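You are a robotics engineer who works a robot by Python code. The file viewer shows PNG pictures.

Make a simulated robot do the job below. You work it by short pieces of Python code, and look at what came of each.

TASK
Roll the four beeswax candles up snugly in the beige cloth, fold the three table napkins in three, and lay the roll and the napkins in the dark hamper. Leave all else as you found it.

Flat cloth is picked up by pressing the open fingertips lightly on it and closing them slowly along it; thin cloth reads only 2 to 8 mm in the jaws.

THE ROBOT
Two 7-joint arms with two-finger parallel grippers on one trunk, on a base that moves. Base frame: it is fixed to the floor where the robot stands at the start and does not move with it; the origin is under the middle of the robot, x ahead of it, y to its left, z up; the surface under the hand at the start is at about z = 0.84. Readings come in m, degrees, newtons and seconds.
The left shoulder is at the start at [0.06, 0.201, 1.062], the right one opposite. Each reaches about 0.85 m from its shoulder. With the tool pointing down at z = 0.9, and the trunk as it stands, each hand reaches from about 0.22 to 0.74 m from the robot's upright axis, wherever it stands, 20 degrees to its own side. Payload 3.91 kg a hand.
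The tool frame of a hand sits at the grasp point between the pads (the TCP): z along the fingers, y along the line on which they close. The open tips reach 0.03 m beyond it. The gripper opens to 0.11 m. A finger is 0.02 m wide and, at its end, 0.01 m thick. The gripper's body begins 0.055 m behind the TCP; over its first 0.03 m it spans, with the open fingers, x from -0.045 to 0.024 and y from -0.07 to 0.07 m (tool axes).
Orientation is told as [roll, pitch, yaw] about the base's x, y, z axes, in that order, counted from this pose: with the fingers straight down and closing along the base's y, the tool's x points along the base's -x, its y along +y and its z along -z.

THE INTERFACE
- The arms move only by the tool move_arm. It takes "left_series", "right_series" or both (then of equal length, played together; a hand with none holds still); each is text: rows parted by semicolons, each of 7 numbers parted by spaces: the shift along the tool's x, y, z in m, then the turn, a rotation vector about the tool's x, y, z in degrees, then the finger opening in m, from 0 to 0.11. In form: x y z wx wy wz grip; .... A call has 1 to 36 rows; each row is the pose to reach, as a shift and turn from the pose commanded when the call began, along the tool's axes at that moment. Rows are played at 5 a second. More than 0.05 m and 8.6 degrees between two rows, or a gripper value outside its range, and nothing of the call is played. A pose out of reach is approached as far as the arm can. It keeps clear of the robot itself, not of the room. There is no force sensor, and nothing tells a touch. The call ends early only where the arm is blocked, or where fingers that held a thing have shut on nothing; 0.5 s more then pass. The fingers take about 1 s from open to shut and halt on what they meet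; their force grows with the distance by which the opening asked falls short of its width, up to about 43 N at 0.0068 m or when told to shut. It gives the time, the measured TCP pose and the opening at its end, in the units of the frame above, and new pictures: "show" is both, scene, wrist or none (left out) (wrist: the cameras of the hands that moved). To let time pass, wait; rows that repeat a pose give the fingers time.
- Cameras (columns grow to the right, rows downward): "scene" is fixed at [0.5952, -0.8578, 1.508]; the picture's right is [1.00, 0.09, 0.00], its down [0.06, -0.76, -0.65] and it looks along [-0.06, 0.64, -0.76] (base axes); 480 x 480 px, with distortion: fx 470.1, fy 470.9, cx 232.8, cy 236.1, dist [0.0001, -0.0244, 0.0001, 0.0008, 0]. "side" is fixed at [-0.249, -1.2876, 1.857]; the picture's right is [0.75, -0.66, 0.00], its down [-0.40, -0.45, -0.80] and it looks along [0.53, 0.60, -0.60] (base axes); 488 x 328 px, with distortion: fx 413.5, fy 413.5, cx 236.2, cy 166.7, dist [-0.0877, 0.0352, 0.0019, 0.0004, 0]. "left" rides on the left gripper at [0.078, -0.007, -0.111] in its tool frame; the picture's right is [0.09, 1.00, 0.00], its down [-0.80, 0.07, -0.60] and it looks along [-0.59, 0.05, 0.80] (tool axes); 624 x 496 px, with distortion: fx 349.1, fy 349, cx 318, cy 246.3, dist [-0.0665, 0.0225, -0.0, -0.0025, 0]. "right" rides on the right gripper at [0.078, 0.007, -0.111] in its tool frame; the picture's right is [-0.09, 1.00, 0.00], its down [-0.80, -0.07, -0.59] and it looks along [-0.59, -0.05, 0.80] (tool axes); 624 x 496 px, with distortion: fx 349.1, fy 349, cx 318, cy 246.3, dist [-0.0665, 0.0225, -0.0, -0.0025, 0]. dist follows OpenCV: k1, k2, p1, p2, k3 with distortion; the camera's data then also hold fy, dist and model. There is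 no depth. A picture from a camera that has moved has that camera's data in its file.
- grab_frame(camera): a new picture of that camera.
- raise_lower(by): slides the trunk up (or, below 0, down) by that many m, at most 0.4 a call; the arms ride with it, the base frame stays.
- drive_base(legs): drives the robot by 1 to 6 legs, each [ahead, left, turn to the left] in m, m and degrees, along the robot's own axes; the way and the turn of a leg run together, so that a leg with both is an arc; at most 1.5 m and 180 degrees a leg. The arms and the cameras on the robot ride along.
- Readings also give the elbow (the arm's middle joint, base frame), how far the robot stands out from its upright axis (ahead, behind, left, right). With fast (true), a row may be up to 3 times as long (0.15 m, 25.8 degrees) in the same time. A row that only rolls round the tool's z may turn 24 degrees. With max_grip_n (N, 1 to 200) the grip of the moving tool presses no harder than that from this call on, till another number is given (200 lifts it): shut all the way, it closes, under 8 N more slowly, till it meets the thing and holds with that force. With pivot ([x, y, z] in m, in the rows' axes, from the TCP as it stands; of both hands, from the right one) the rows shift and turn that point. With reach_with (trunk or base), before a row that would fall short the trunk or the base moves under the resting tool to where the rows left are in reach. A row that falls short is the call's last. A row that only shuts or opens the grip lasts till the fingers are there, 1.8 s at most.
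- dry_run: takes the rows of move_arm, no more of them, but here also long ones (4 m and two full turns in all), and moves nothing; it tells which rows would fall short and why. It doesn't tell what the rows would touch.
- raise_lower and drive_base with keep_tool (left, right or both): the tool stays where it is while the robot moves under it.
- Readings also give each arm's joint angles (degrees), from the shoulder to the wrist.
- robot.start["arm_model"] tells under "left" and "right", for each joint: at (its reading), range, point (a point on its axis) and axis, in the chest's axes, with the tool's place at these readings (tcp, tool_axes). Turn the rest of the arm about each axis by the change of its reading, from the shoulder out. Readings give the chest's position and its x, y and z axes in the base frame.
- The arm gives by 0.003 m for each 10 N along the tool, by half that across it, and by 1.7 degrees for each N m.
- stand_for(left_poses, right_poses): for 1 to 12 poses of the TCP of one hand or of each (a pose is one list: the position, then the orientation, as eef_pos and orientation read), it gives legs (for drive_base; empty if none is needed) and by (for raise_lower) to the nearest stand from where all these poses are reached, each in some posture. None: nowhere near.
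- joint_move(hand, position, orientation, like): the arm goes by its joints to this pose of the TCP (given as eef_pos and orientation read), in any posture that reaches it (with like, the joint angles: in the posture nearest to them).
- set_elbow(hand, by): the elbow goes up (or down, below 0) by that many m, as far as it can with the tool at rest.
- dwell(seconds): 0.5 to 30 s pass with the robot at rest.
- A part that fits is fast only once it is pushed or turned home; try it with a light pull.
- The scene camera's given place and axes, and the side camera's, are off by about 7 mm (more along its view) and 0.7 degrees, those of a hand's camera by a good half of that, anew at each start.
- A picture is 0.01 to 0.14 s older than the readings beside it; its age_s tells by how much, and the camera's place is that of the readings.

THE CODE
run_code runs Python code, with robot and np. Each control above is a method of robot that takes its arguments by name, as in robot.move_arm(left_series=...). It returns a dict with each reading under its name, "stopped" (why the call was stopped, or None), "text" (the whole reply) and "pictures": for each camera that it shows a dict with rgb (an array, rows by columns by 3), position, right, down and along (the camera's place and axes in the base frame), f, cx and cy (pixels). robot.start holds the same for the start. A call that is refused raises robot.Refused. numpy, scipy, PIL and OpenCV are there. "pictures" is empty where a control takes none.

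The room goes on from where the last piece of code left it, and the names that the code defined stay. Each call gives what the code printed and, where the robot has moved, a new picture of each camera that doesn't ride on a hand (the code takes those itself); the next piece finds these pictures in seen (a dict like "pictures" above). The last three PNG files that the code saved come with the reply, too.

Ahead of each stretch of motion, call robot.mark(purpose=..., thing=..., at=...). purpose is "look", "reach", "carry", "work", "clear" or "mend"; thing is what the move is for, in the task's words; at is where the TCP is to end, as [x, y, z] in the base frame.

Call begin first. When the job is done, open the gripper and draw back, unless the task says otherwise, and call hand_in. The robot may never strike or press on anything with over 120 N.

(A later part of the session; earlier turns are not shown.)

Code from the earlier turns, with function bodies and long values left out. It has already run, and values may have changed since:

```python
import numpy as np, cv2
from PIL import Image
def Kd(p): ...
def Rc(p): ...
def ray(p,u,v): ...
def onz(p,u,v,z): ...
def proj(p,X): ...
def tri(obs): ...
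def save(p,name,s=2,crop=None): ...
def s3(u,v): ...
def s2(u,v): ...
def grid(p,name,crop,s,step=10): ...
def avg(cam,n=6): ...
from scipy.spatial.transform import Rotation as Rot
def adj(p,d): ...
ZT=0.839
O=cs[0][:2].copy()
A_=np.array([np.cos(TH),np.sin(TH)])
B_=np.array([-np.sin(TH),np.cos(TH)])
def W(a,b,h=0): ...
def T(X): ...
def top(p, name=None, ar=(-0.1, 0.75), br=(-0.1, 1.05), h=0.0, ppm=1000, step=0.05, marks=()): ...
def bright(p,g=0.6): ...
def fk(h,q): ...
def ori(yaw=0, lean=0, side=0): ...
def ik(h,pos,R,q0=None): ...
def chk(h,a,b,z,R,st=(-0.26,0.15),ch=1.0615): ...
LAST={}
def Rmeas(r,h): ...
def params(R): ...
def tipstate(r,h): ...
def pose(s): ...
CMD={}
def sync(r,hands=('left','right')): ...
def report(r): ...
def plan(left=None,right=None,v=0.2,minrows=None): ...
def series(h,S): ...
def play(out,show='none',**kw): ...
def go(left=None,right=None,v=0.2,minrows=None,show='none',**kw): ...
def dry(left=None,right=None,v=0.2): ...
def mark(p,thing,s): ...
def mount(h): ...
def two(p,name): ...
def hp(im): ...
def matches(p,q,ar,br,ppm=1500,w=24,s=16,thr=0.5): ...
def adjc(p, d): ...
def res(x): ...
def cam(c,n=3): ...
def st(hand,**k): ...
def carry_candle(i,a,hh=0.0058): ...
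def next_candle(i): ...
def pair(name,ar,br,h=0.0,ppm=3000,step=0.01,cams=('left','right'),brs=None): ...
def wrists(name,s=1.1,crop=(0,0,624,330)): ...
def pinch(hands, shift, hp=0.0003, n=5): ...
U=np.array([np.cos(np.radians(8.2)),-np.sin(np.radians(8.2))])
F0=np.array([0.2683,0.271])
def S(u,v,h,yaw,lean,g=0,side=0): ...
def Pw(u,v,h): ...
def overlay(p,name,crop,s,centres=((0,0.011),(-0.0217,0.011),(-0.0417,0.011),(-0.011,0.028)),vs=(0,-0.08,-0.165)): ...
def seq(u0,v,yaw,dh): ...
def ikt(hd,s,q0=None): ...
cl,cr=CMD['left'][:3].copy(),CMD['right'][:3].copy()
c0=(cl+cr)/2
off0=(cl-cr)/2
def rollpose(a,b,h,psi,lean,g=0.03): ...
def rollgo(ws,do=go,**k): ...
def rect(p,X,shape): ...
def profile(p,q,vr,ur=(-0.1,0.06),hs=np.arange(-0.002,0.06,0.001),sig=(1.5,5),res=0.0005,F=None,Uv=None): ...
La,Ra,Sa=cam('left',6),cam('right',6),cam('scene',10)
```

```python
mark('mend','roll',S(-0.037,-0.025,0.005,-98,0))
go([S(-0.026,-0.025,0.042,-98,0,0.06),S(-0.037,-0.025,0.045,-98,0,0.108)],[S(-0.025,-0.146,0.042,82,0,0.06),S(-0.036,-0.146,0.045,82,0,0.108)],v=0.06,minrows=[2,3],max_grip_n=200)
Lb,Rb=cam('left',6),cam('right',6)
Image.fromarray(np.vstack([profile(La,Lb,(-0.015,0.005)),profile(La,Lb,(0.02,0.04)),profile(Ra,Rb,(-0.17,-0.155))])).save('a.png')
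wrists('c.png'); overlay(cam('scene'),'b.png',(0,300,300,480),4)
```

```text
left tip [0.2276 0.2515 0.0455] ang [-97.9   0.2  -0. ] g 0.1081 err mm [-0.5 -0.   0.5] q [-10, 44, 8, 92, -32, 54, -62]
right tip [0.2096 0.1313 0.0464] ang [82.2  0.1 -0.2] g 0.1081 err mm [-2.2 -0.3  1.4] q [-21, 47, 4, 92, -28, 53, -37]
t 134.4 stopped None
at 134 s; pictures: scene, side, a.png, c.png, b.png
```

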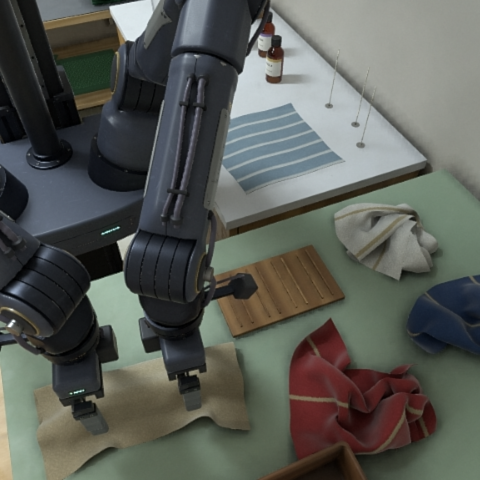

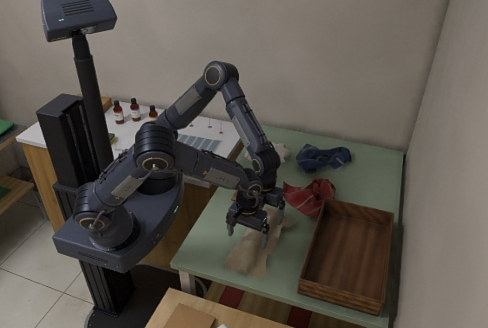

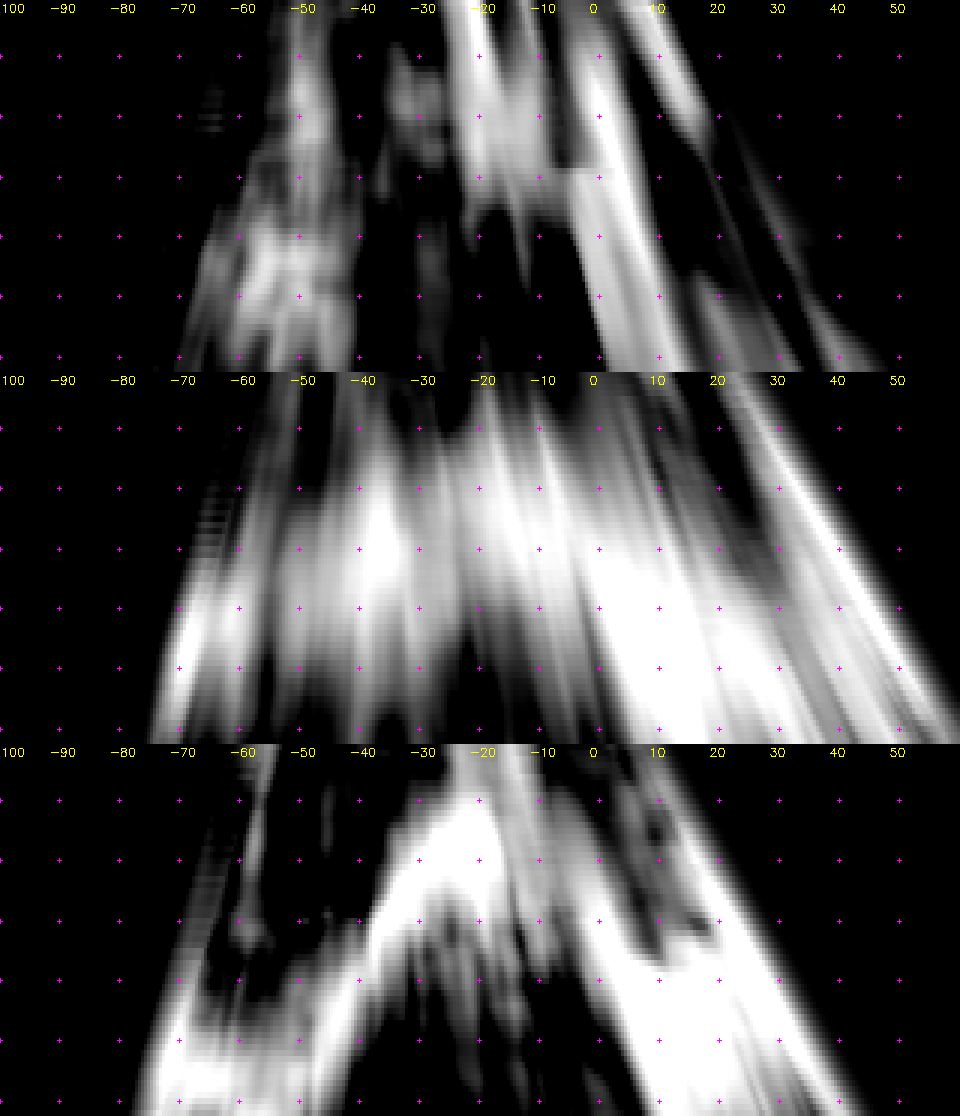

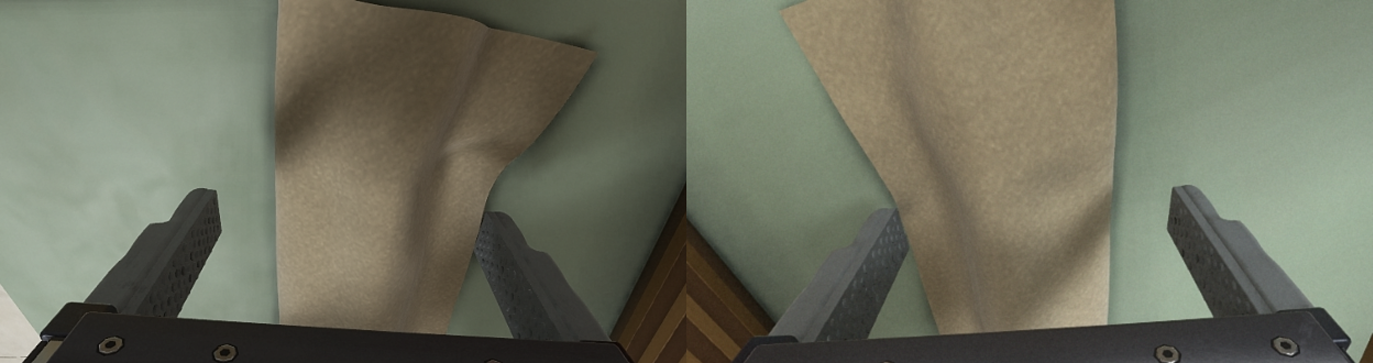

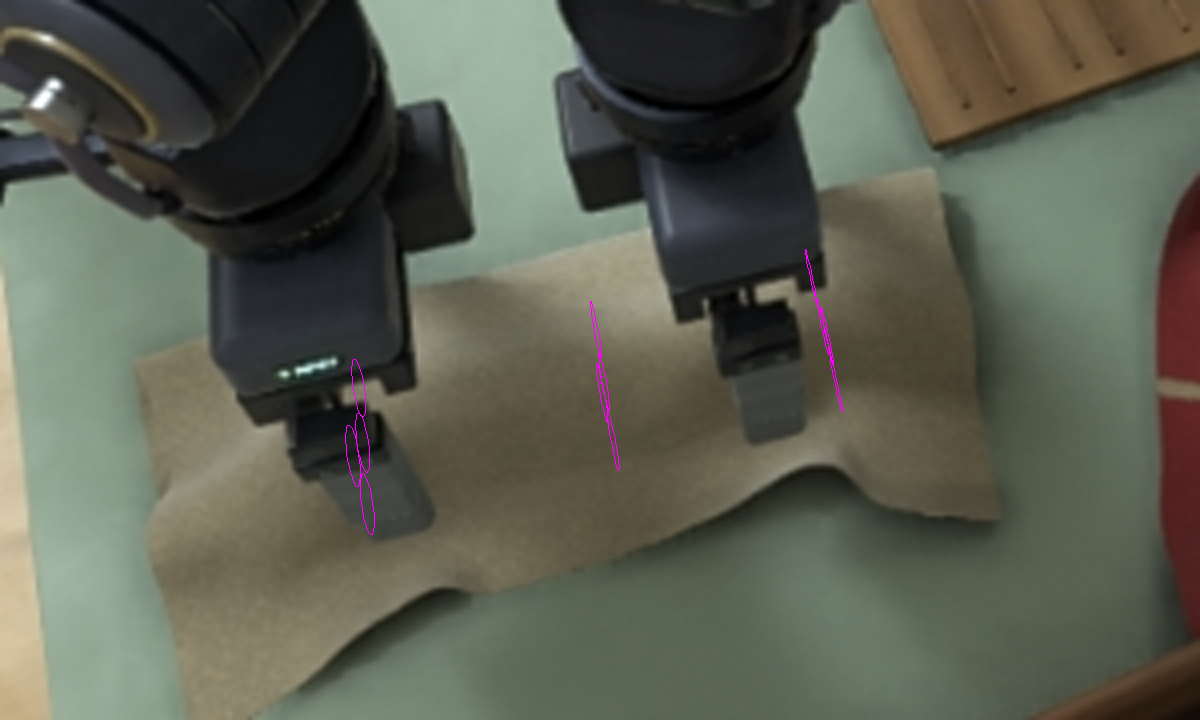

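```python
Lw=[S(-0.033,0.01,0.052,-98,0,0.11),S(-0.033,0.041,0.04,-98,0,0.11)]
Rw=[S(-0.031,-0.185,0.052,82,0,0.11),S(-0.031,-0.222,0.04,82,0,0.11)]
mark('mend','roll',S(-0.033,0.041,0.001,-98,0))
go(Lw,Rw,v=0.1)
Lc,Rc_=cam('left',4),cam('right',4)
wrists('c.png')
pair('b.png',(0.12,0.36),None,h=0.01,brs=[(0.2,0.4),(-0.03,0.17)],step=0.02,ppm=3200)
Image.fromarray(np.vstack([profile(Lb,Lc,(-0.02,-0.005),sig=(1,4)),profile(Lb,Lc,(0.012,0.03),sig=(1,4)),profile(Rb,Rc_,(-0.2,-0.18),sig=(1,4))])).save('a.png')
```

```text
left tip [0.2405 0.3166 0.0404] ang [-97.9   0.1  -0.1] g 0.1081 err mm [-1.   0.3  0.4] q [-3, 42, 8, 92, -32, 53, -70]
right tip [0.204  0.0554 0.0409] ang [82.2  0.1 -0.2] g 0.1081 err mm [-1.9 -0.3  0.9] q [-13, 40, 3, 100, -29, 49, -44]
t 135.7 stopped None
at 136 s; pictures: scene, side, c.png, b.png, a.png
```

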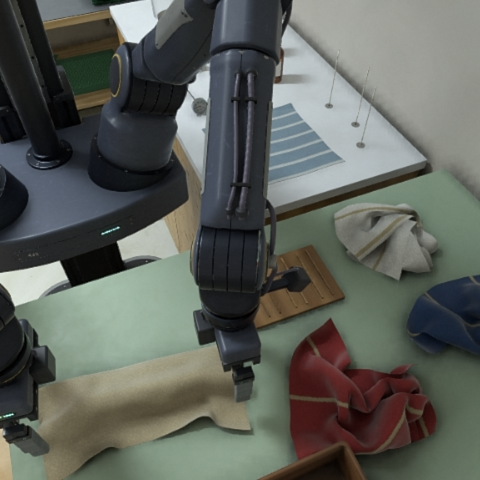

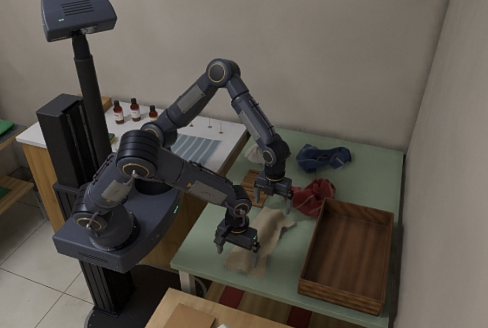

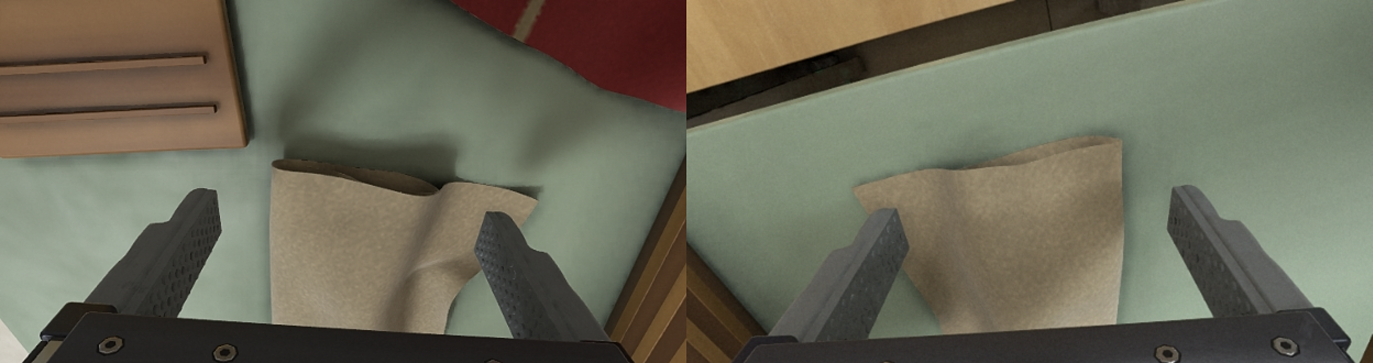

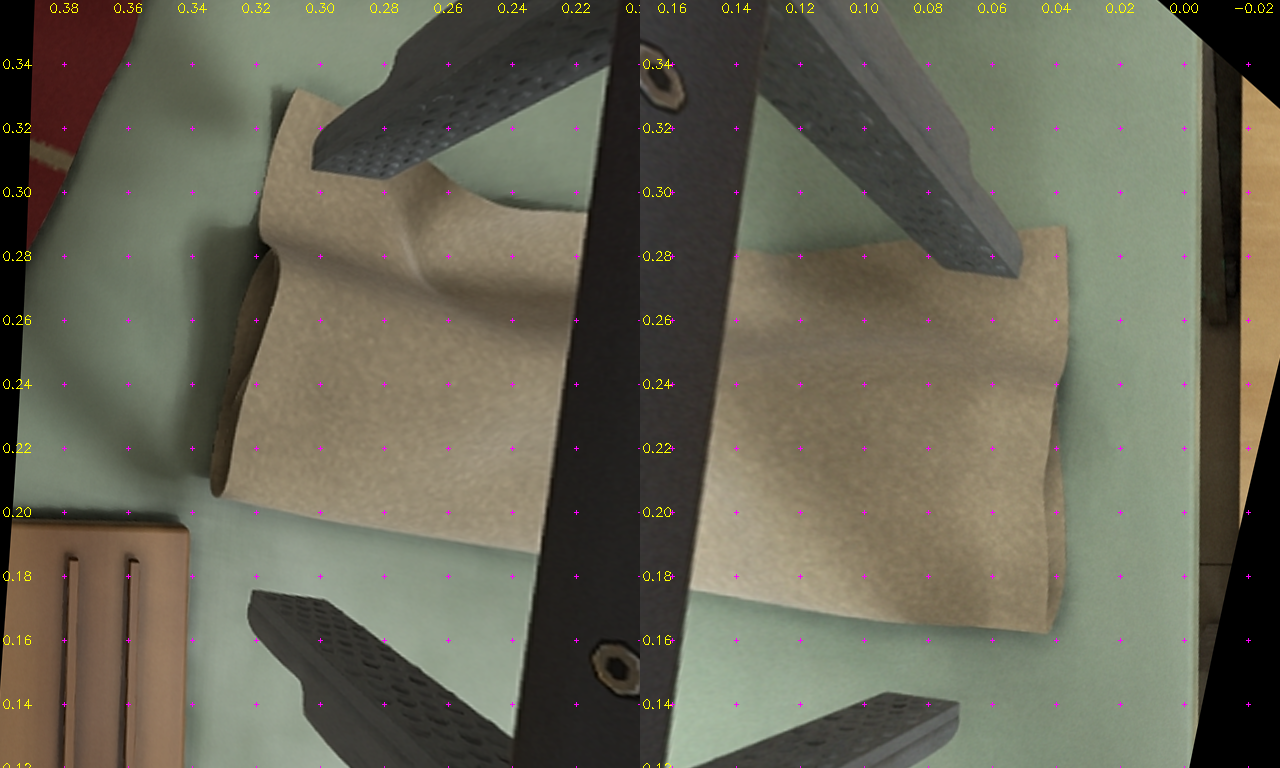

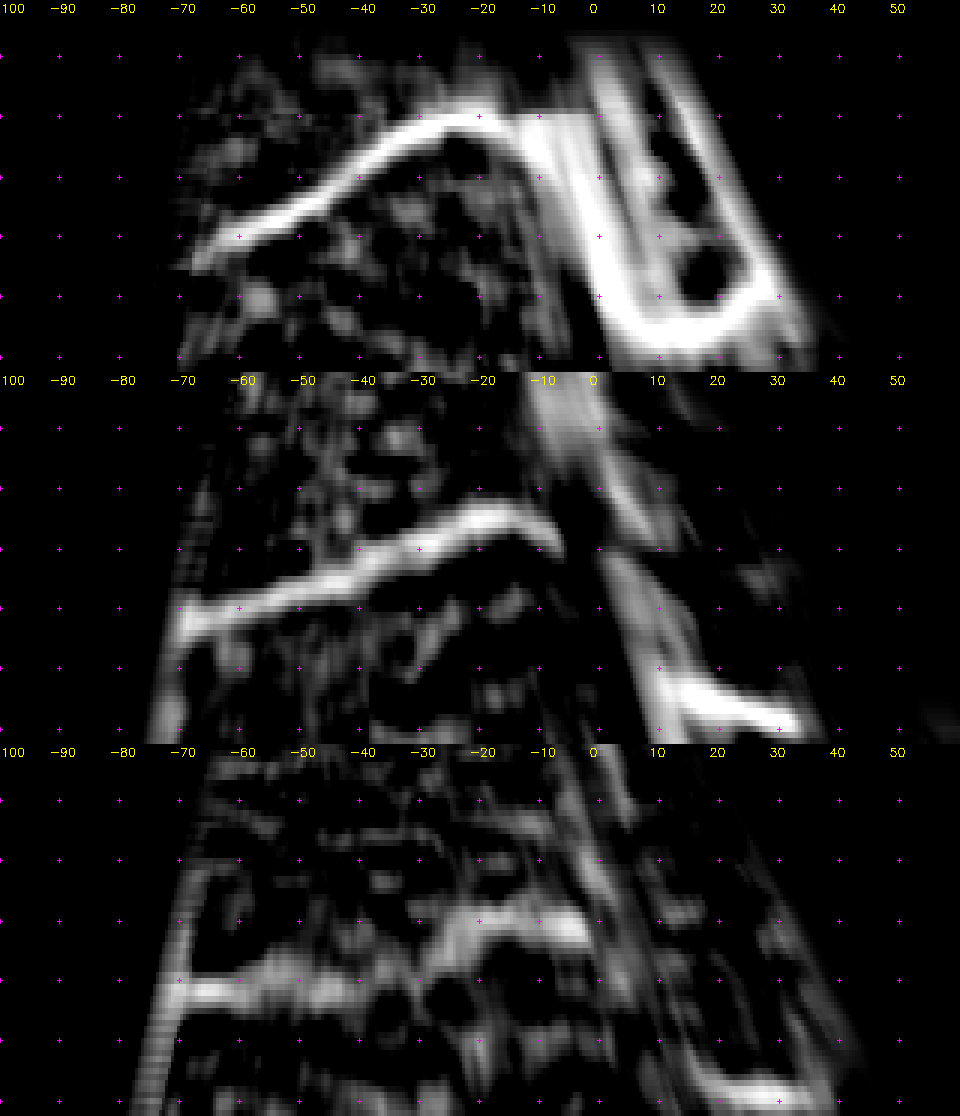

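```python
go([S(-0.032,0.037,0.001,-98,0,0.106)],[S(-0.03,-0.222,0.0003,82,0,0.106)],v=0.06)
Lw=[S(-0.032,0.037,0.001,-98,0,0.08),S(-0.032,0.034,0.001,-98,0,0.05),S(-0.032,0.028,0.001,-98,0,0.025),S(-0.032,0.021,0.001,-98,0,0.0)]
Rw=[S(-0.03,-0.222,0.0003,82,0,0.08),S(-0.03,-0.22,0.0003,82,0,0.05),S(-0.03,-0.215,0.0003,82,0,0.025),S(-0.03,-0.209,0.0003,82,0,0.0)]
out=plan(Lw,Rw,v=0.1,minrows=[2,4,3,3])
for hd in out:
    g=out[hd][:,6]; g[g<0.008]=0; out[hd]=np.vstack([out[hd],out[hd][-1:]])
mark('reach','roll',Lw[-1])
play(out)
wrists('c.png'); grid(cam('scene'),'b.png',(0,300,300,480),4,step=20); grid(bright(cam('side'),0.7),'a.png',(200,170,320,290),8)
```

```text
left tip [0.241  0.3123 0.0021] ang [-97.9   0.3  -0. ] g 0.1081 err mm [-0.9  0.2  1.1] q [-2, 47, 6, 92, -34, 48, -68]
right tip [0.2048 0.0556 0.0022] ang [82.2  0.2 -0.2] g 0.1081 err mm [-2.2  0.   1.9] q [-12, 45, 1, 101, -31, 43, -43]
t 136.8 stopped None
left tip [0.2388 0.2979 0.0024] ang [-98.1   0.2  -0.1] g 0.0053 err mm [-0.9  1.6  1.4] q [-4, 47, 6, 93, -34, 48, -67]
right tip [0.2071 0.067  0.0027] ang [82.2 -0.  -0.3] g 0.0087 err mm [-1.7 -1.4  2.4] q [-14, 46, 2, 99, -31, 44, -42]
t 145.5 stopped None
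at 146 s; pictures: scene, side, c.png, b.png, a.png
```

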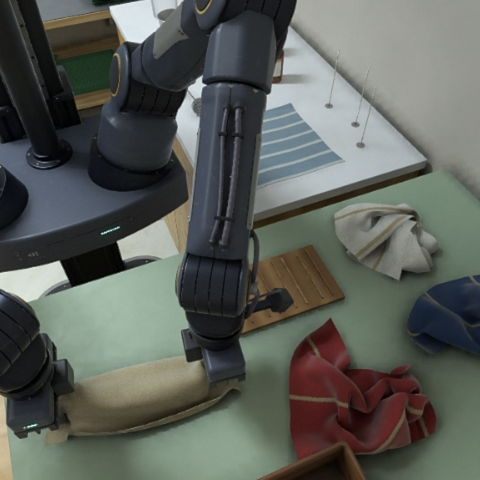

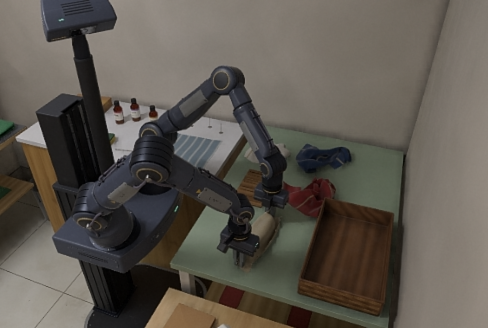

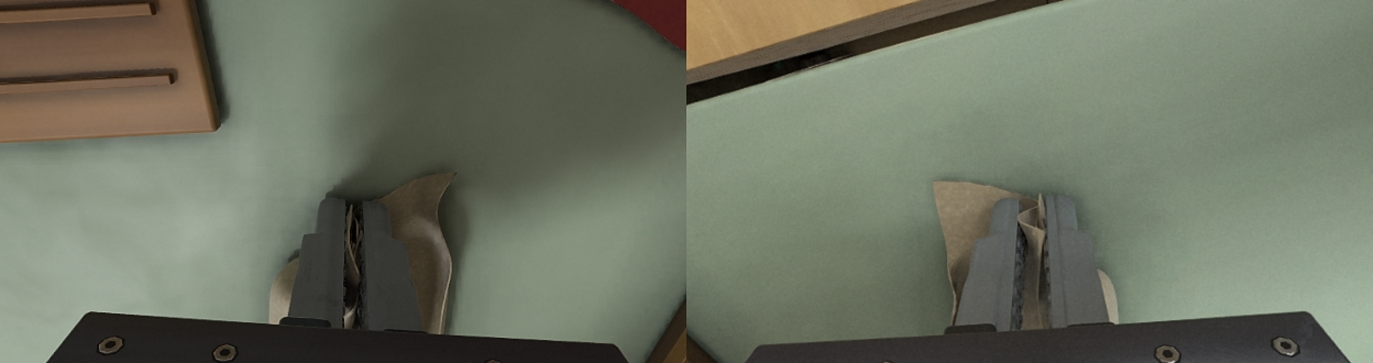

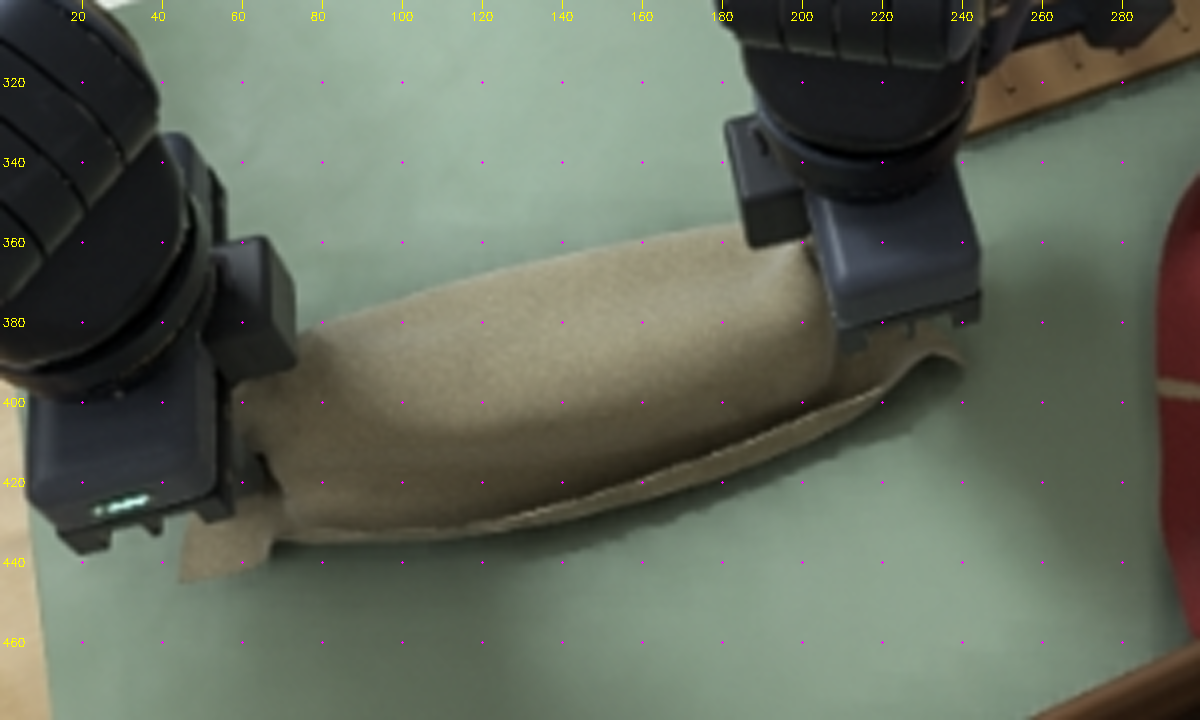

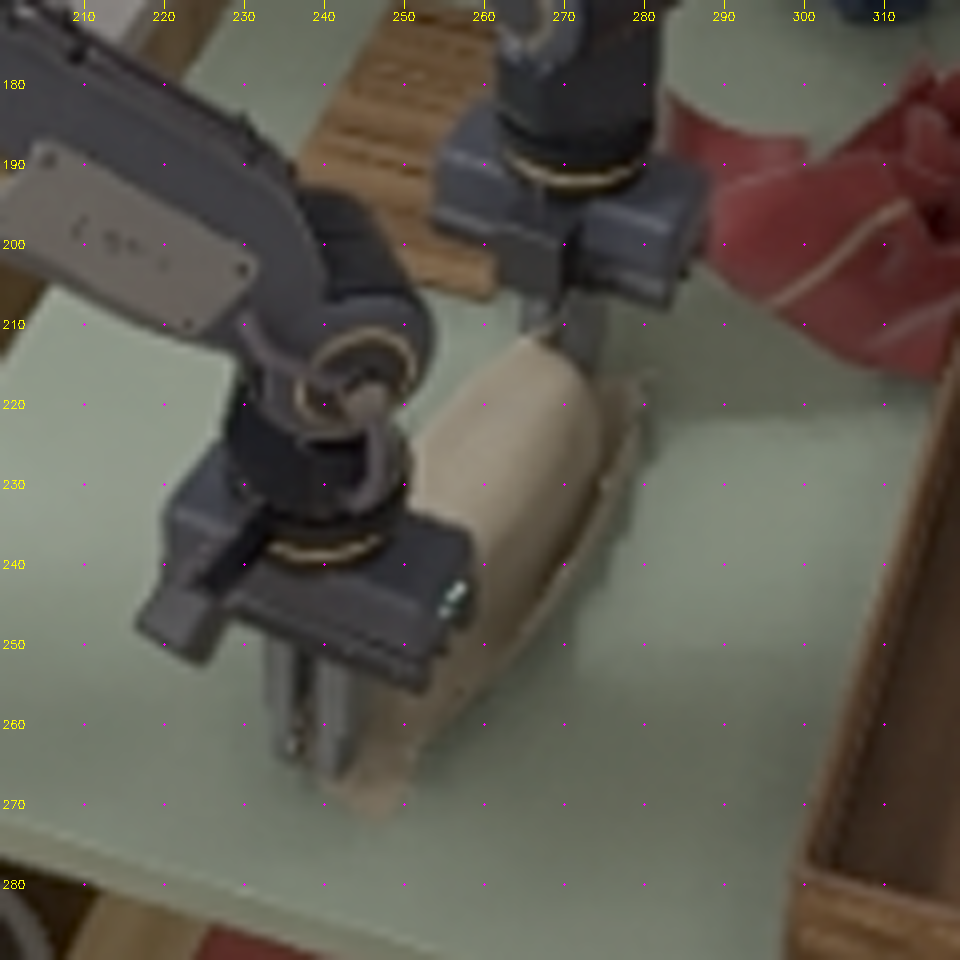

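```python
cl,cr=CMD['left'][:3].copy(),CMD['right'][:3].copy(); c0=(cl+cr)/2; off0=(cl-cr)/2; print(c0,off0)
mark('carry','roll',rollpose(0.575,0.205,0.03,0,42)[0])
r=rollgo([(c0[0],c0[1],0.045,-8,0,0.0)],v=0.04)
wrists('c.png'); grid(cam('scene'),'b.png',(0,300,300,480),4,step=20); grid(bright(cam('side'),0.7),'a.png',(200,170,320,290),8)
```

```text
[0.22420982 0.18238253 0.00065   ] [0.01541255 0.1139669  0.00035   ]
left tip [0.2391 0.2959 0.046 ] ang [-98.    0.1  -0. ] g 0.0048 err mm [-0.6 -0.5  0.7] q [-5, 43, 8, 92, -32, 54, -68]
right tip [0.2068 0.0689 0.0456] ang [82.2 -0.1 -0.3] g 0.0037 err mm [-2.   0.5  1. ] q [-14, 41, 3, 98, -29, 51, -43]
t 147.3 stopped None
at 147 s; pictures: scene, side, c.png, b.png, a.png
```

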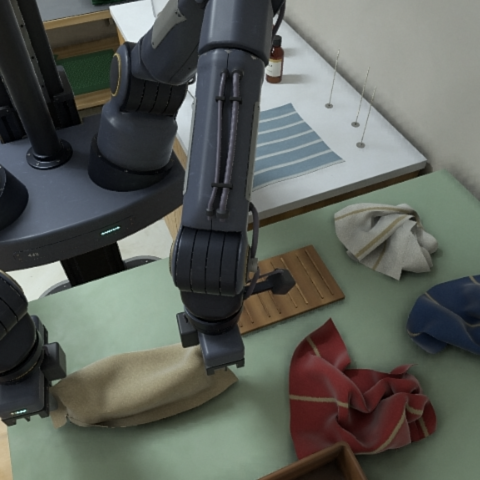

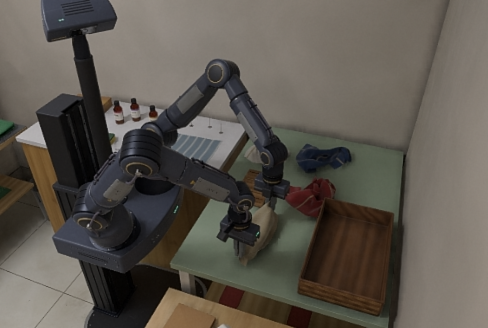

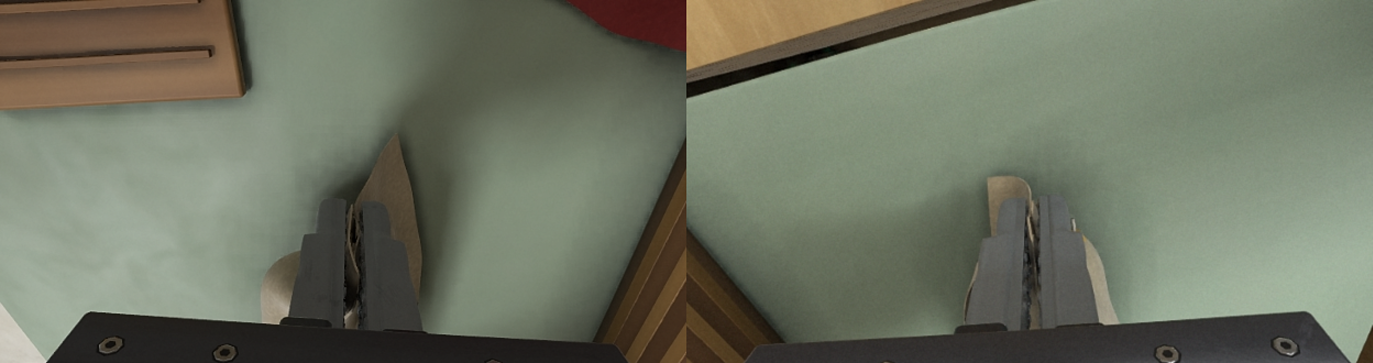

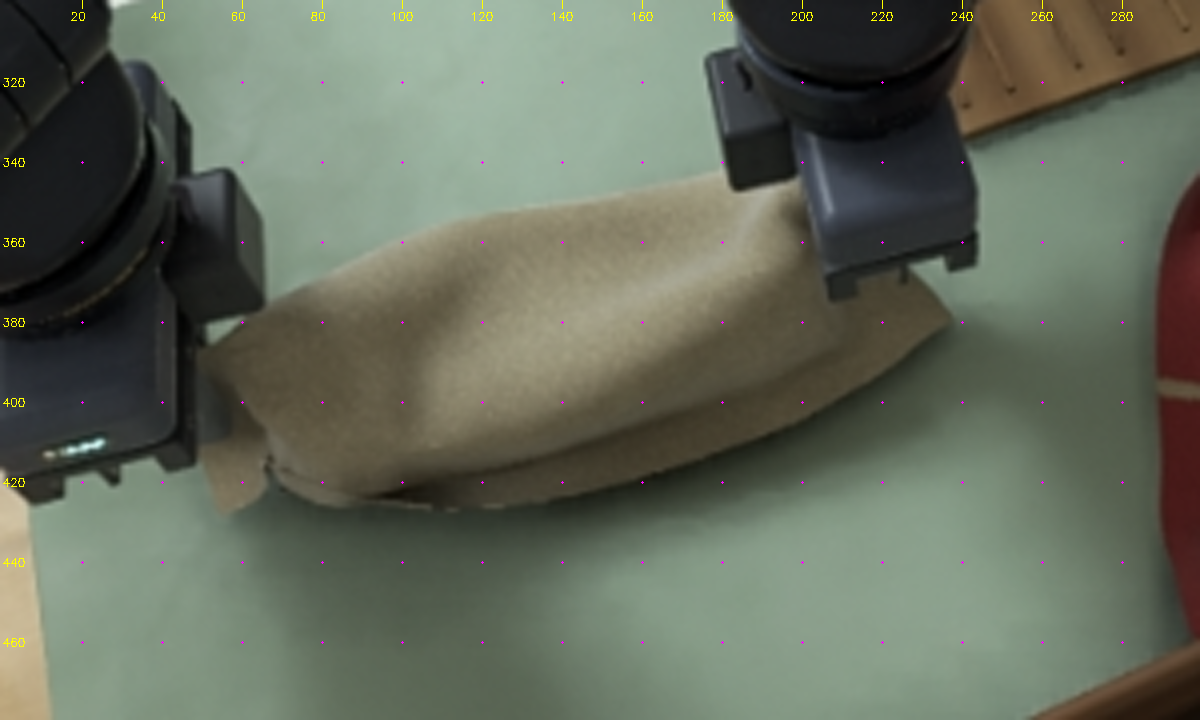

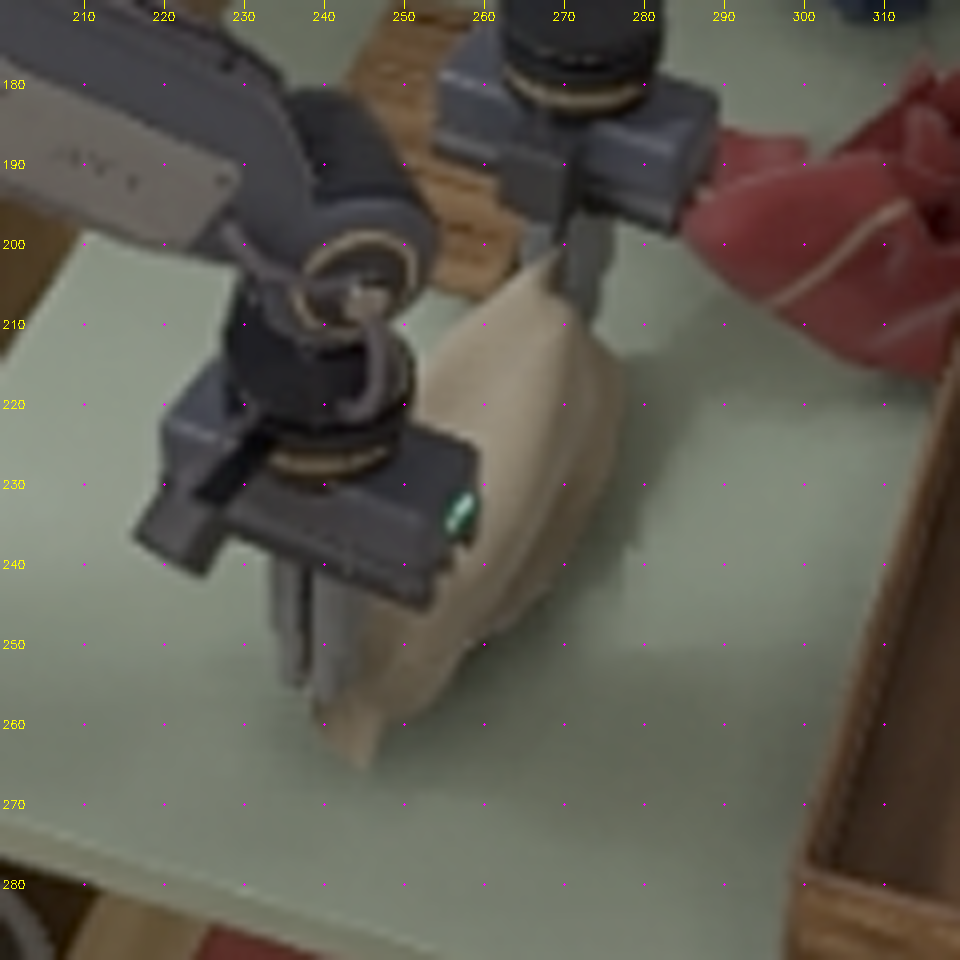

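```python
off0=off0*(1+0.004/np.linalg.norm(off0))
r=rollgo([(c0[0]+0.01,c0[1]+0.002,0.085,-7,0,0.0)],v=0.04)
wrists('c.png'); grid(cam('scene'),'b.png',(0,300,300,480),4,step=20); grid(bright(cam('side',6),0.7),'a.png',(200,170,320,290),8)
```

```text
left tip [0.2468 0.3023 0.0854] ang [-97.1  -0.1   0. ] g 0.0048 err mm [-1.3 -0.2  0. ] q [-5, 40, 9, 88, -30, 61, -70]
right tip [0.218  0.0662 0.0854] ang [83.1  0.1  0.1] g 0.0037 err mm [-2.3  0.   0.8] q [-14, 38, 5, 94, -27, 57, -47]
t 149.1 stopped None
at 149 s; pictures: scene, side, c.png, b.png, a.png
```

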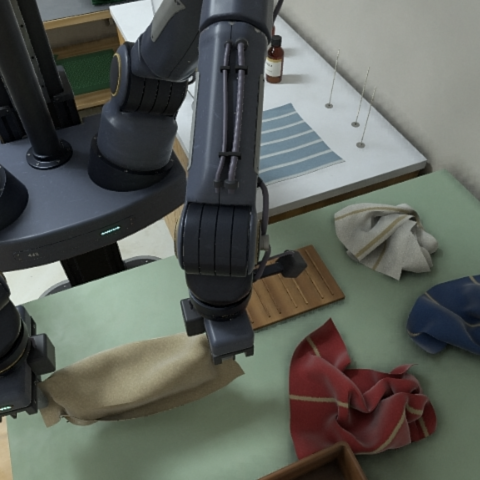

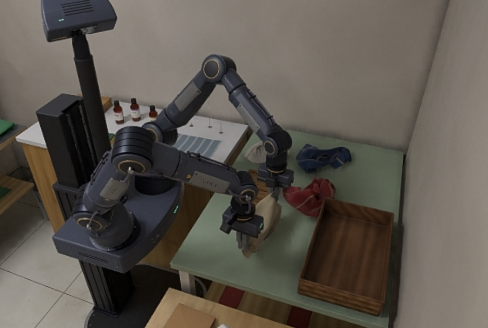

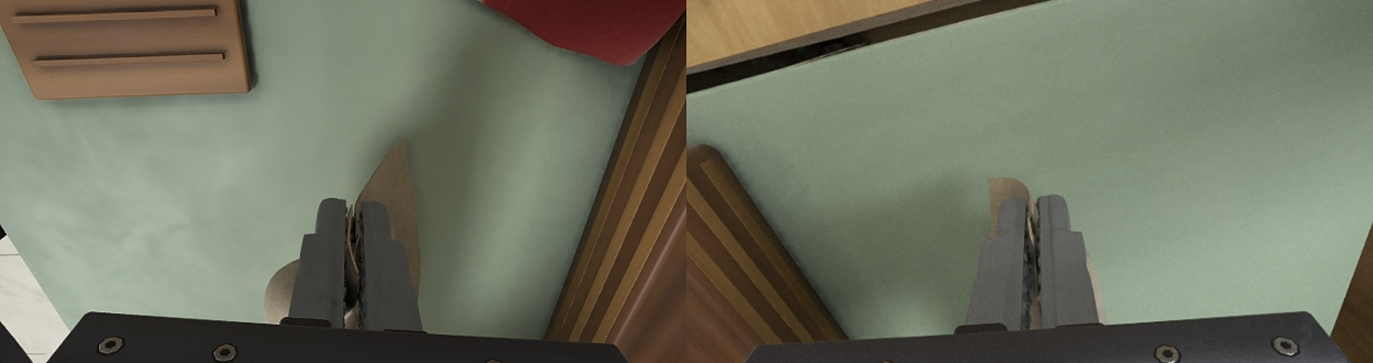

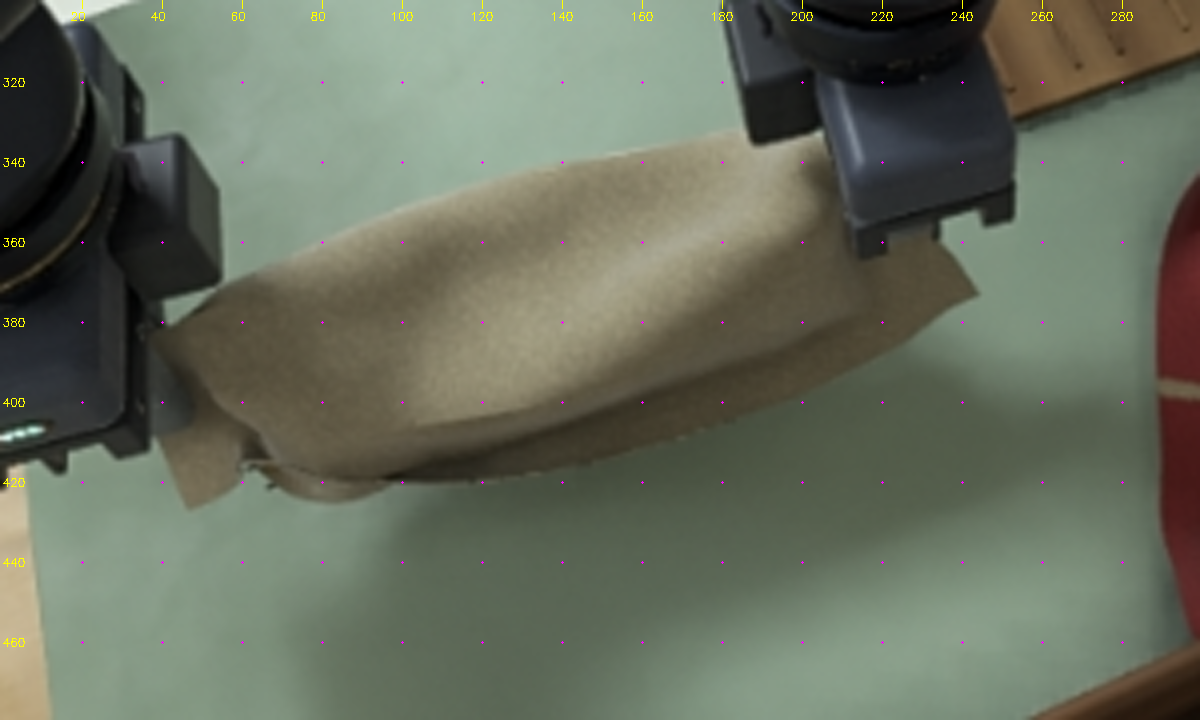

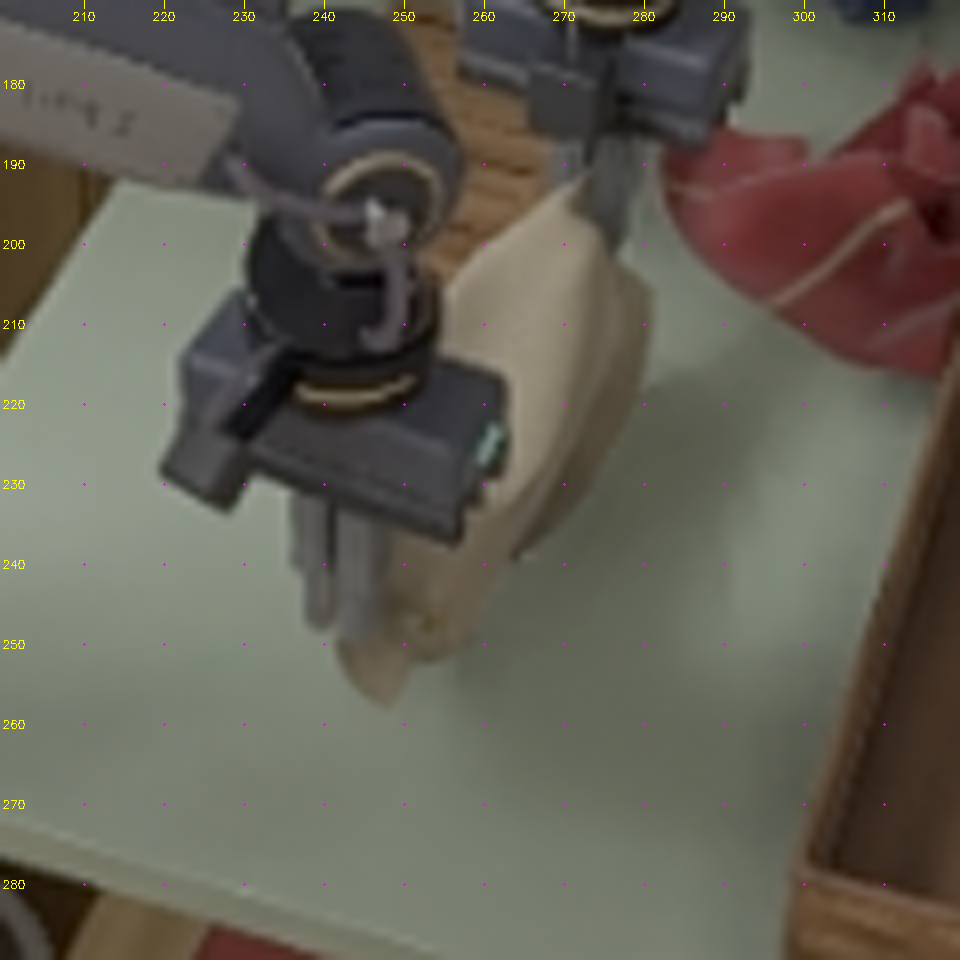

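```python
ws=[(0.30,0.19,0.12,-4,4,0),(0.44,0.203,0.125,0,20,0),(0.56,0.207,0.105,0,40,0)]
rollgo(ws+[(0.595,0.207,0.02,0,45,0)],do=dry)
r=rollgo(ws,v=0.1)
wrists('c.png',crop=(0,0,624,330)); Dx=cam('side',6); grid(bright(Dx,0.6),'a.png',(270,180,410,320),7)
Lh,Rh=cam('left'),cam('right')
```

```text
11 rows: every row is in reach
left tip [0.5587 0.3263 0.1046] ang [-90.2  40.2  -0.1] g 0.0044 err mm [-0.6  0.3 -0.3] q [-4, 68, 6, 37, -36, 39, -74]
right tip [0.5599 0.0885 0.1064] ang [90.1 39.9  0.1] g 0.0037 err mm [-0.8  0.5  1.3] q [-12, 73, 1, 32, -39, 43, -62]
t 153.3 stopped None
at 154 s; pictures: scene, side, c.png, a.png
```

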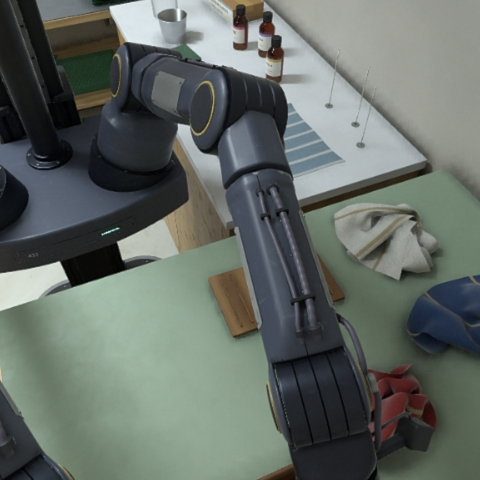

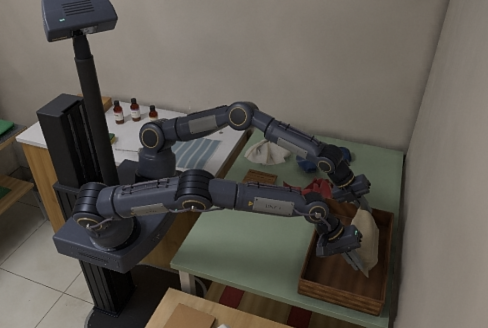

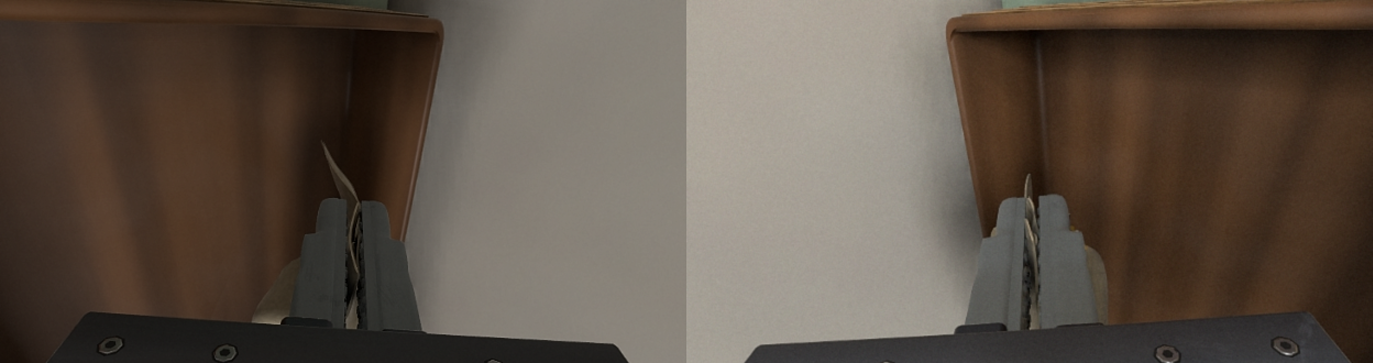

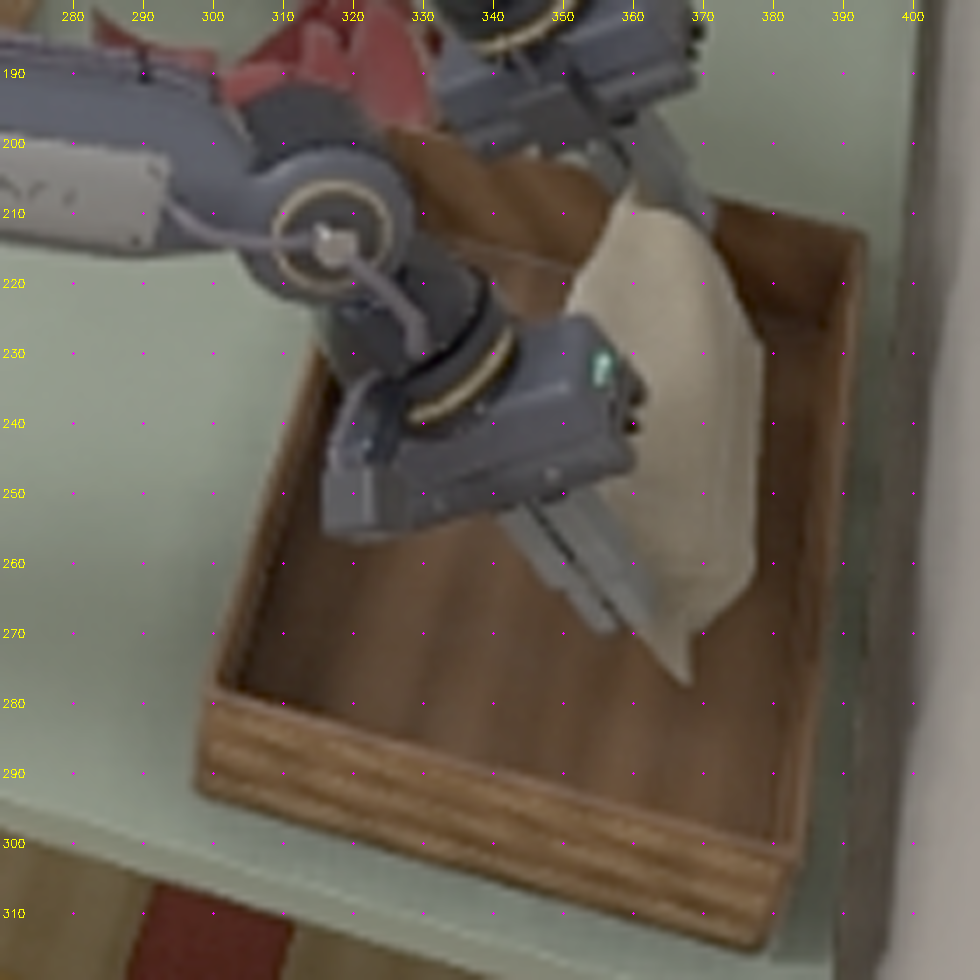

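```python
f=lambda x,y,o=0:((x-o)/1.1-.05,y/1.1-.05)
X,e=tri([(Lh,*f(443,22)),(Dx,393.5,212.7)]); print('outer top far-left',np.round(T(X),4),e)
X,e=tri([(Rh,*f(947,22,686.4)),(Dx,384.3,302.8)]); print('outer top far-right',np.round(T(X),4),e)
for h in (0.004,0.008,0.012): print(h,np.round(T(onz(Lh,*f(351,33),ZT+h)),4),np.round(T(onz(Lh,*f(346,150),ZT+h)),4),np.round(T(onz(Rh,*f(1038,36,686.4),ZT+h)),4),np.round(T(onz(Rh,*f(1046,170,686.4),ZT+h)),4))
for uv in [(437,35),(420,150),(405,230)]: print(np.round(T(onz(Lh,*f(*uv),ZT+0.066)),4))
for uv in [(954,37),(975,170)]: print(np.round(T(onz(Rh,*f(*uv,686.4),ZT+0.066)),4))
grid(bright(Lh,0.6),'a.png',(280,0,440,160),6); grid(bright(Rh,0.6),'b.png',(200,0,360,160),6)
```

```text
outer top far-left [0.644  0.3971 0.0673] [array([-0.1,  0.1]), array([ 0., -0.])]
outer top far-right [0.6425 0.0225 0.0648] [array([ 0.3, -0.3]), array([ 0.1, -0.1])]
0.004 [0.6385 0.3849 0.004 ] [0.6416 0.3115 0.004 ] [0.6357 0.0363 0.004 ] [0.6376 0.1221 0.004 ]
0.008 [0.6351 0.3852 0.008 ] [0.6381 0.3133 0.008 ] [0.6324 0.0359 0.008 ] [0.6343 0.1199 0.008 ]
0.012 [0.6317 0.3856 0.012 ] [0.6346 0.3151 0.012 ] [0.629  0.0354 0.012 ] [0.6309 0.1178 0.012 ]
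[0.6427 0.3912 0.066 ]
[0.646  0.3306 0.066 ]
[0.646  0.2751 0.066 ]
[0.638  0.0292 0.066 ]
[0.641  0.0998 0.066 ]
at 154 s; pictures: a.png, b.png
```

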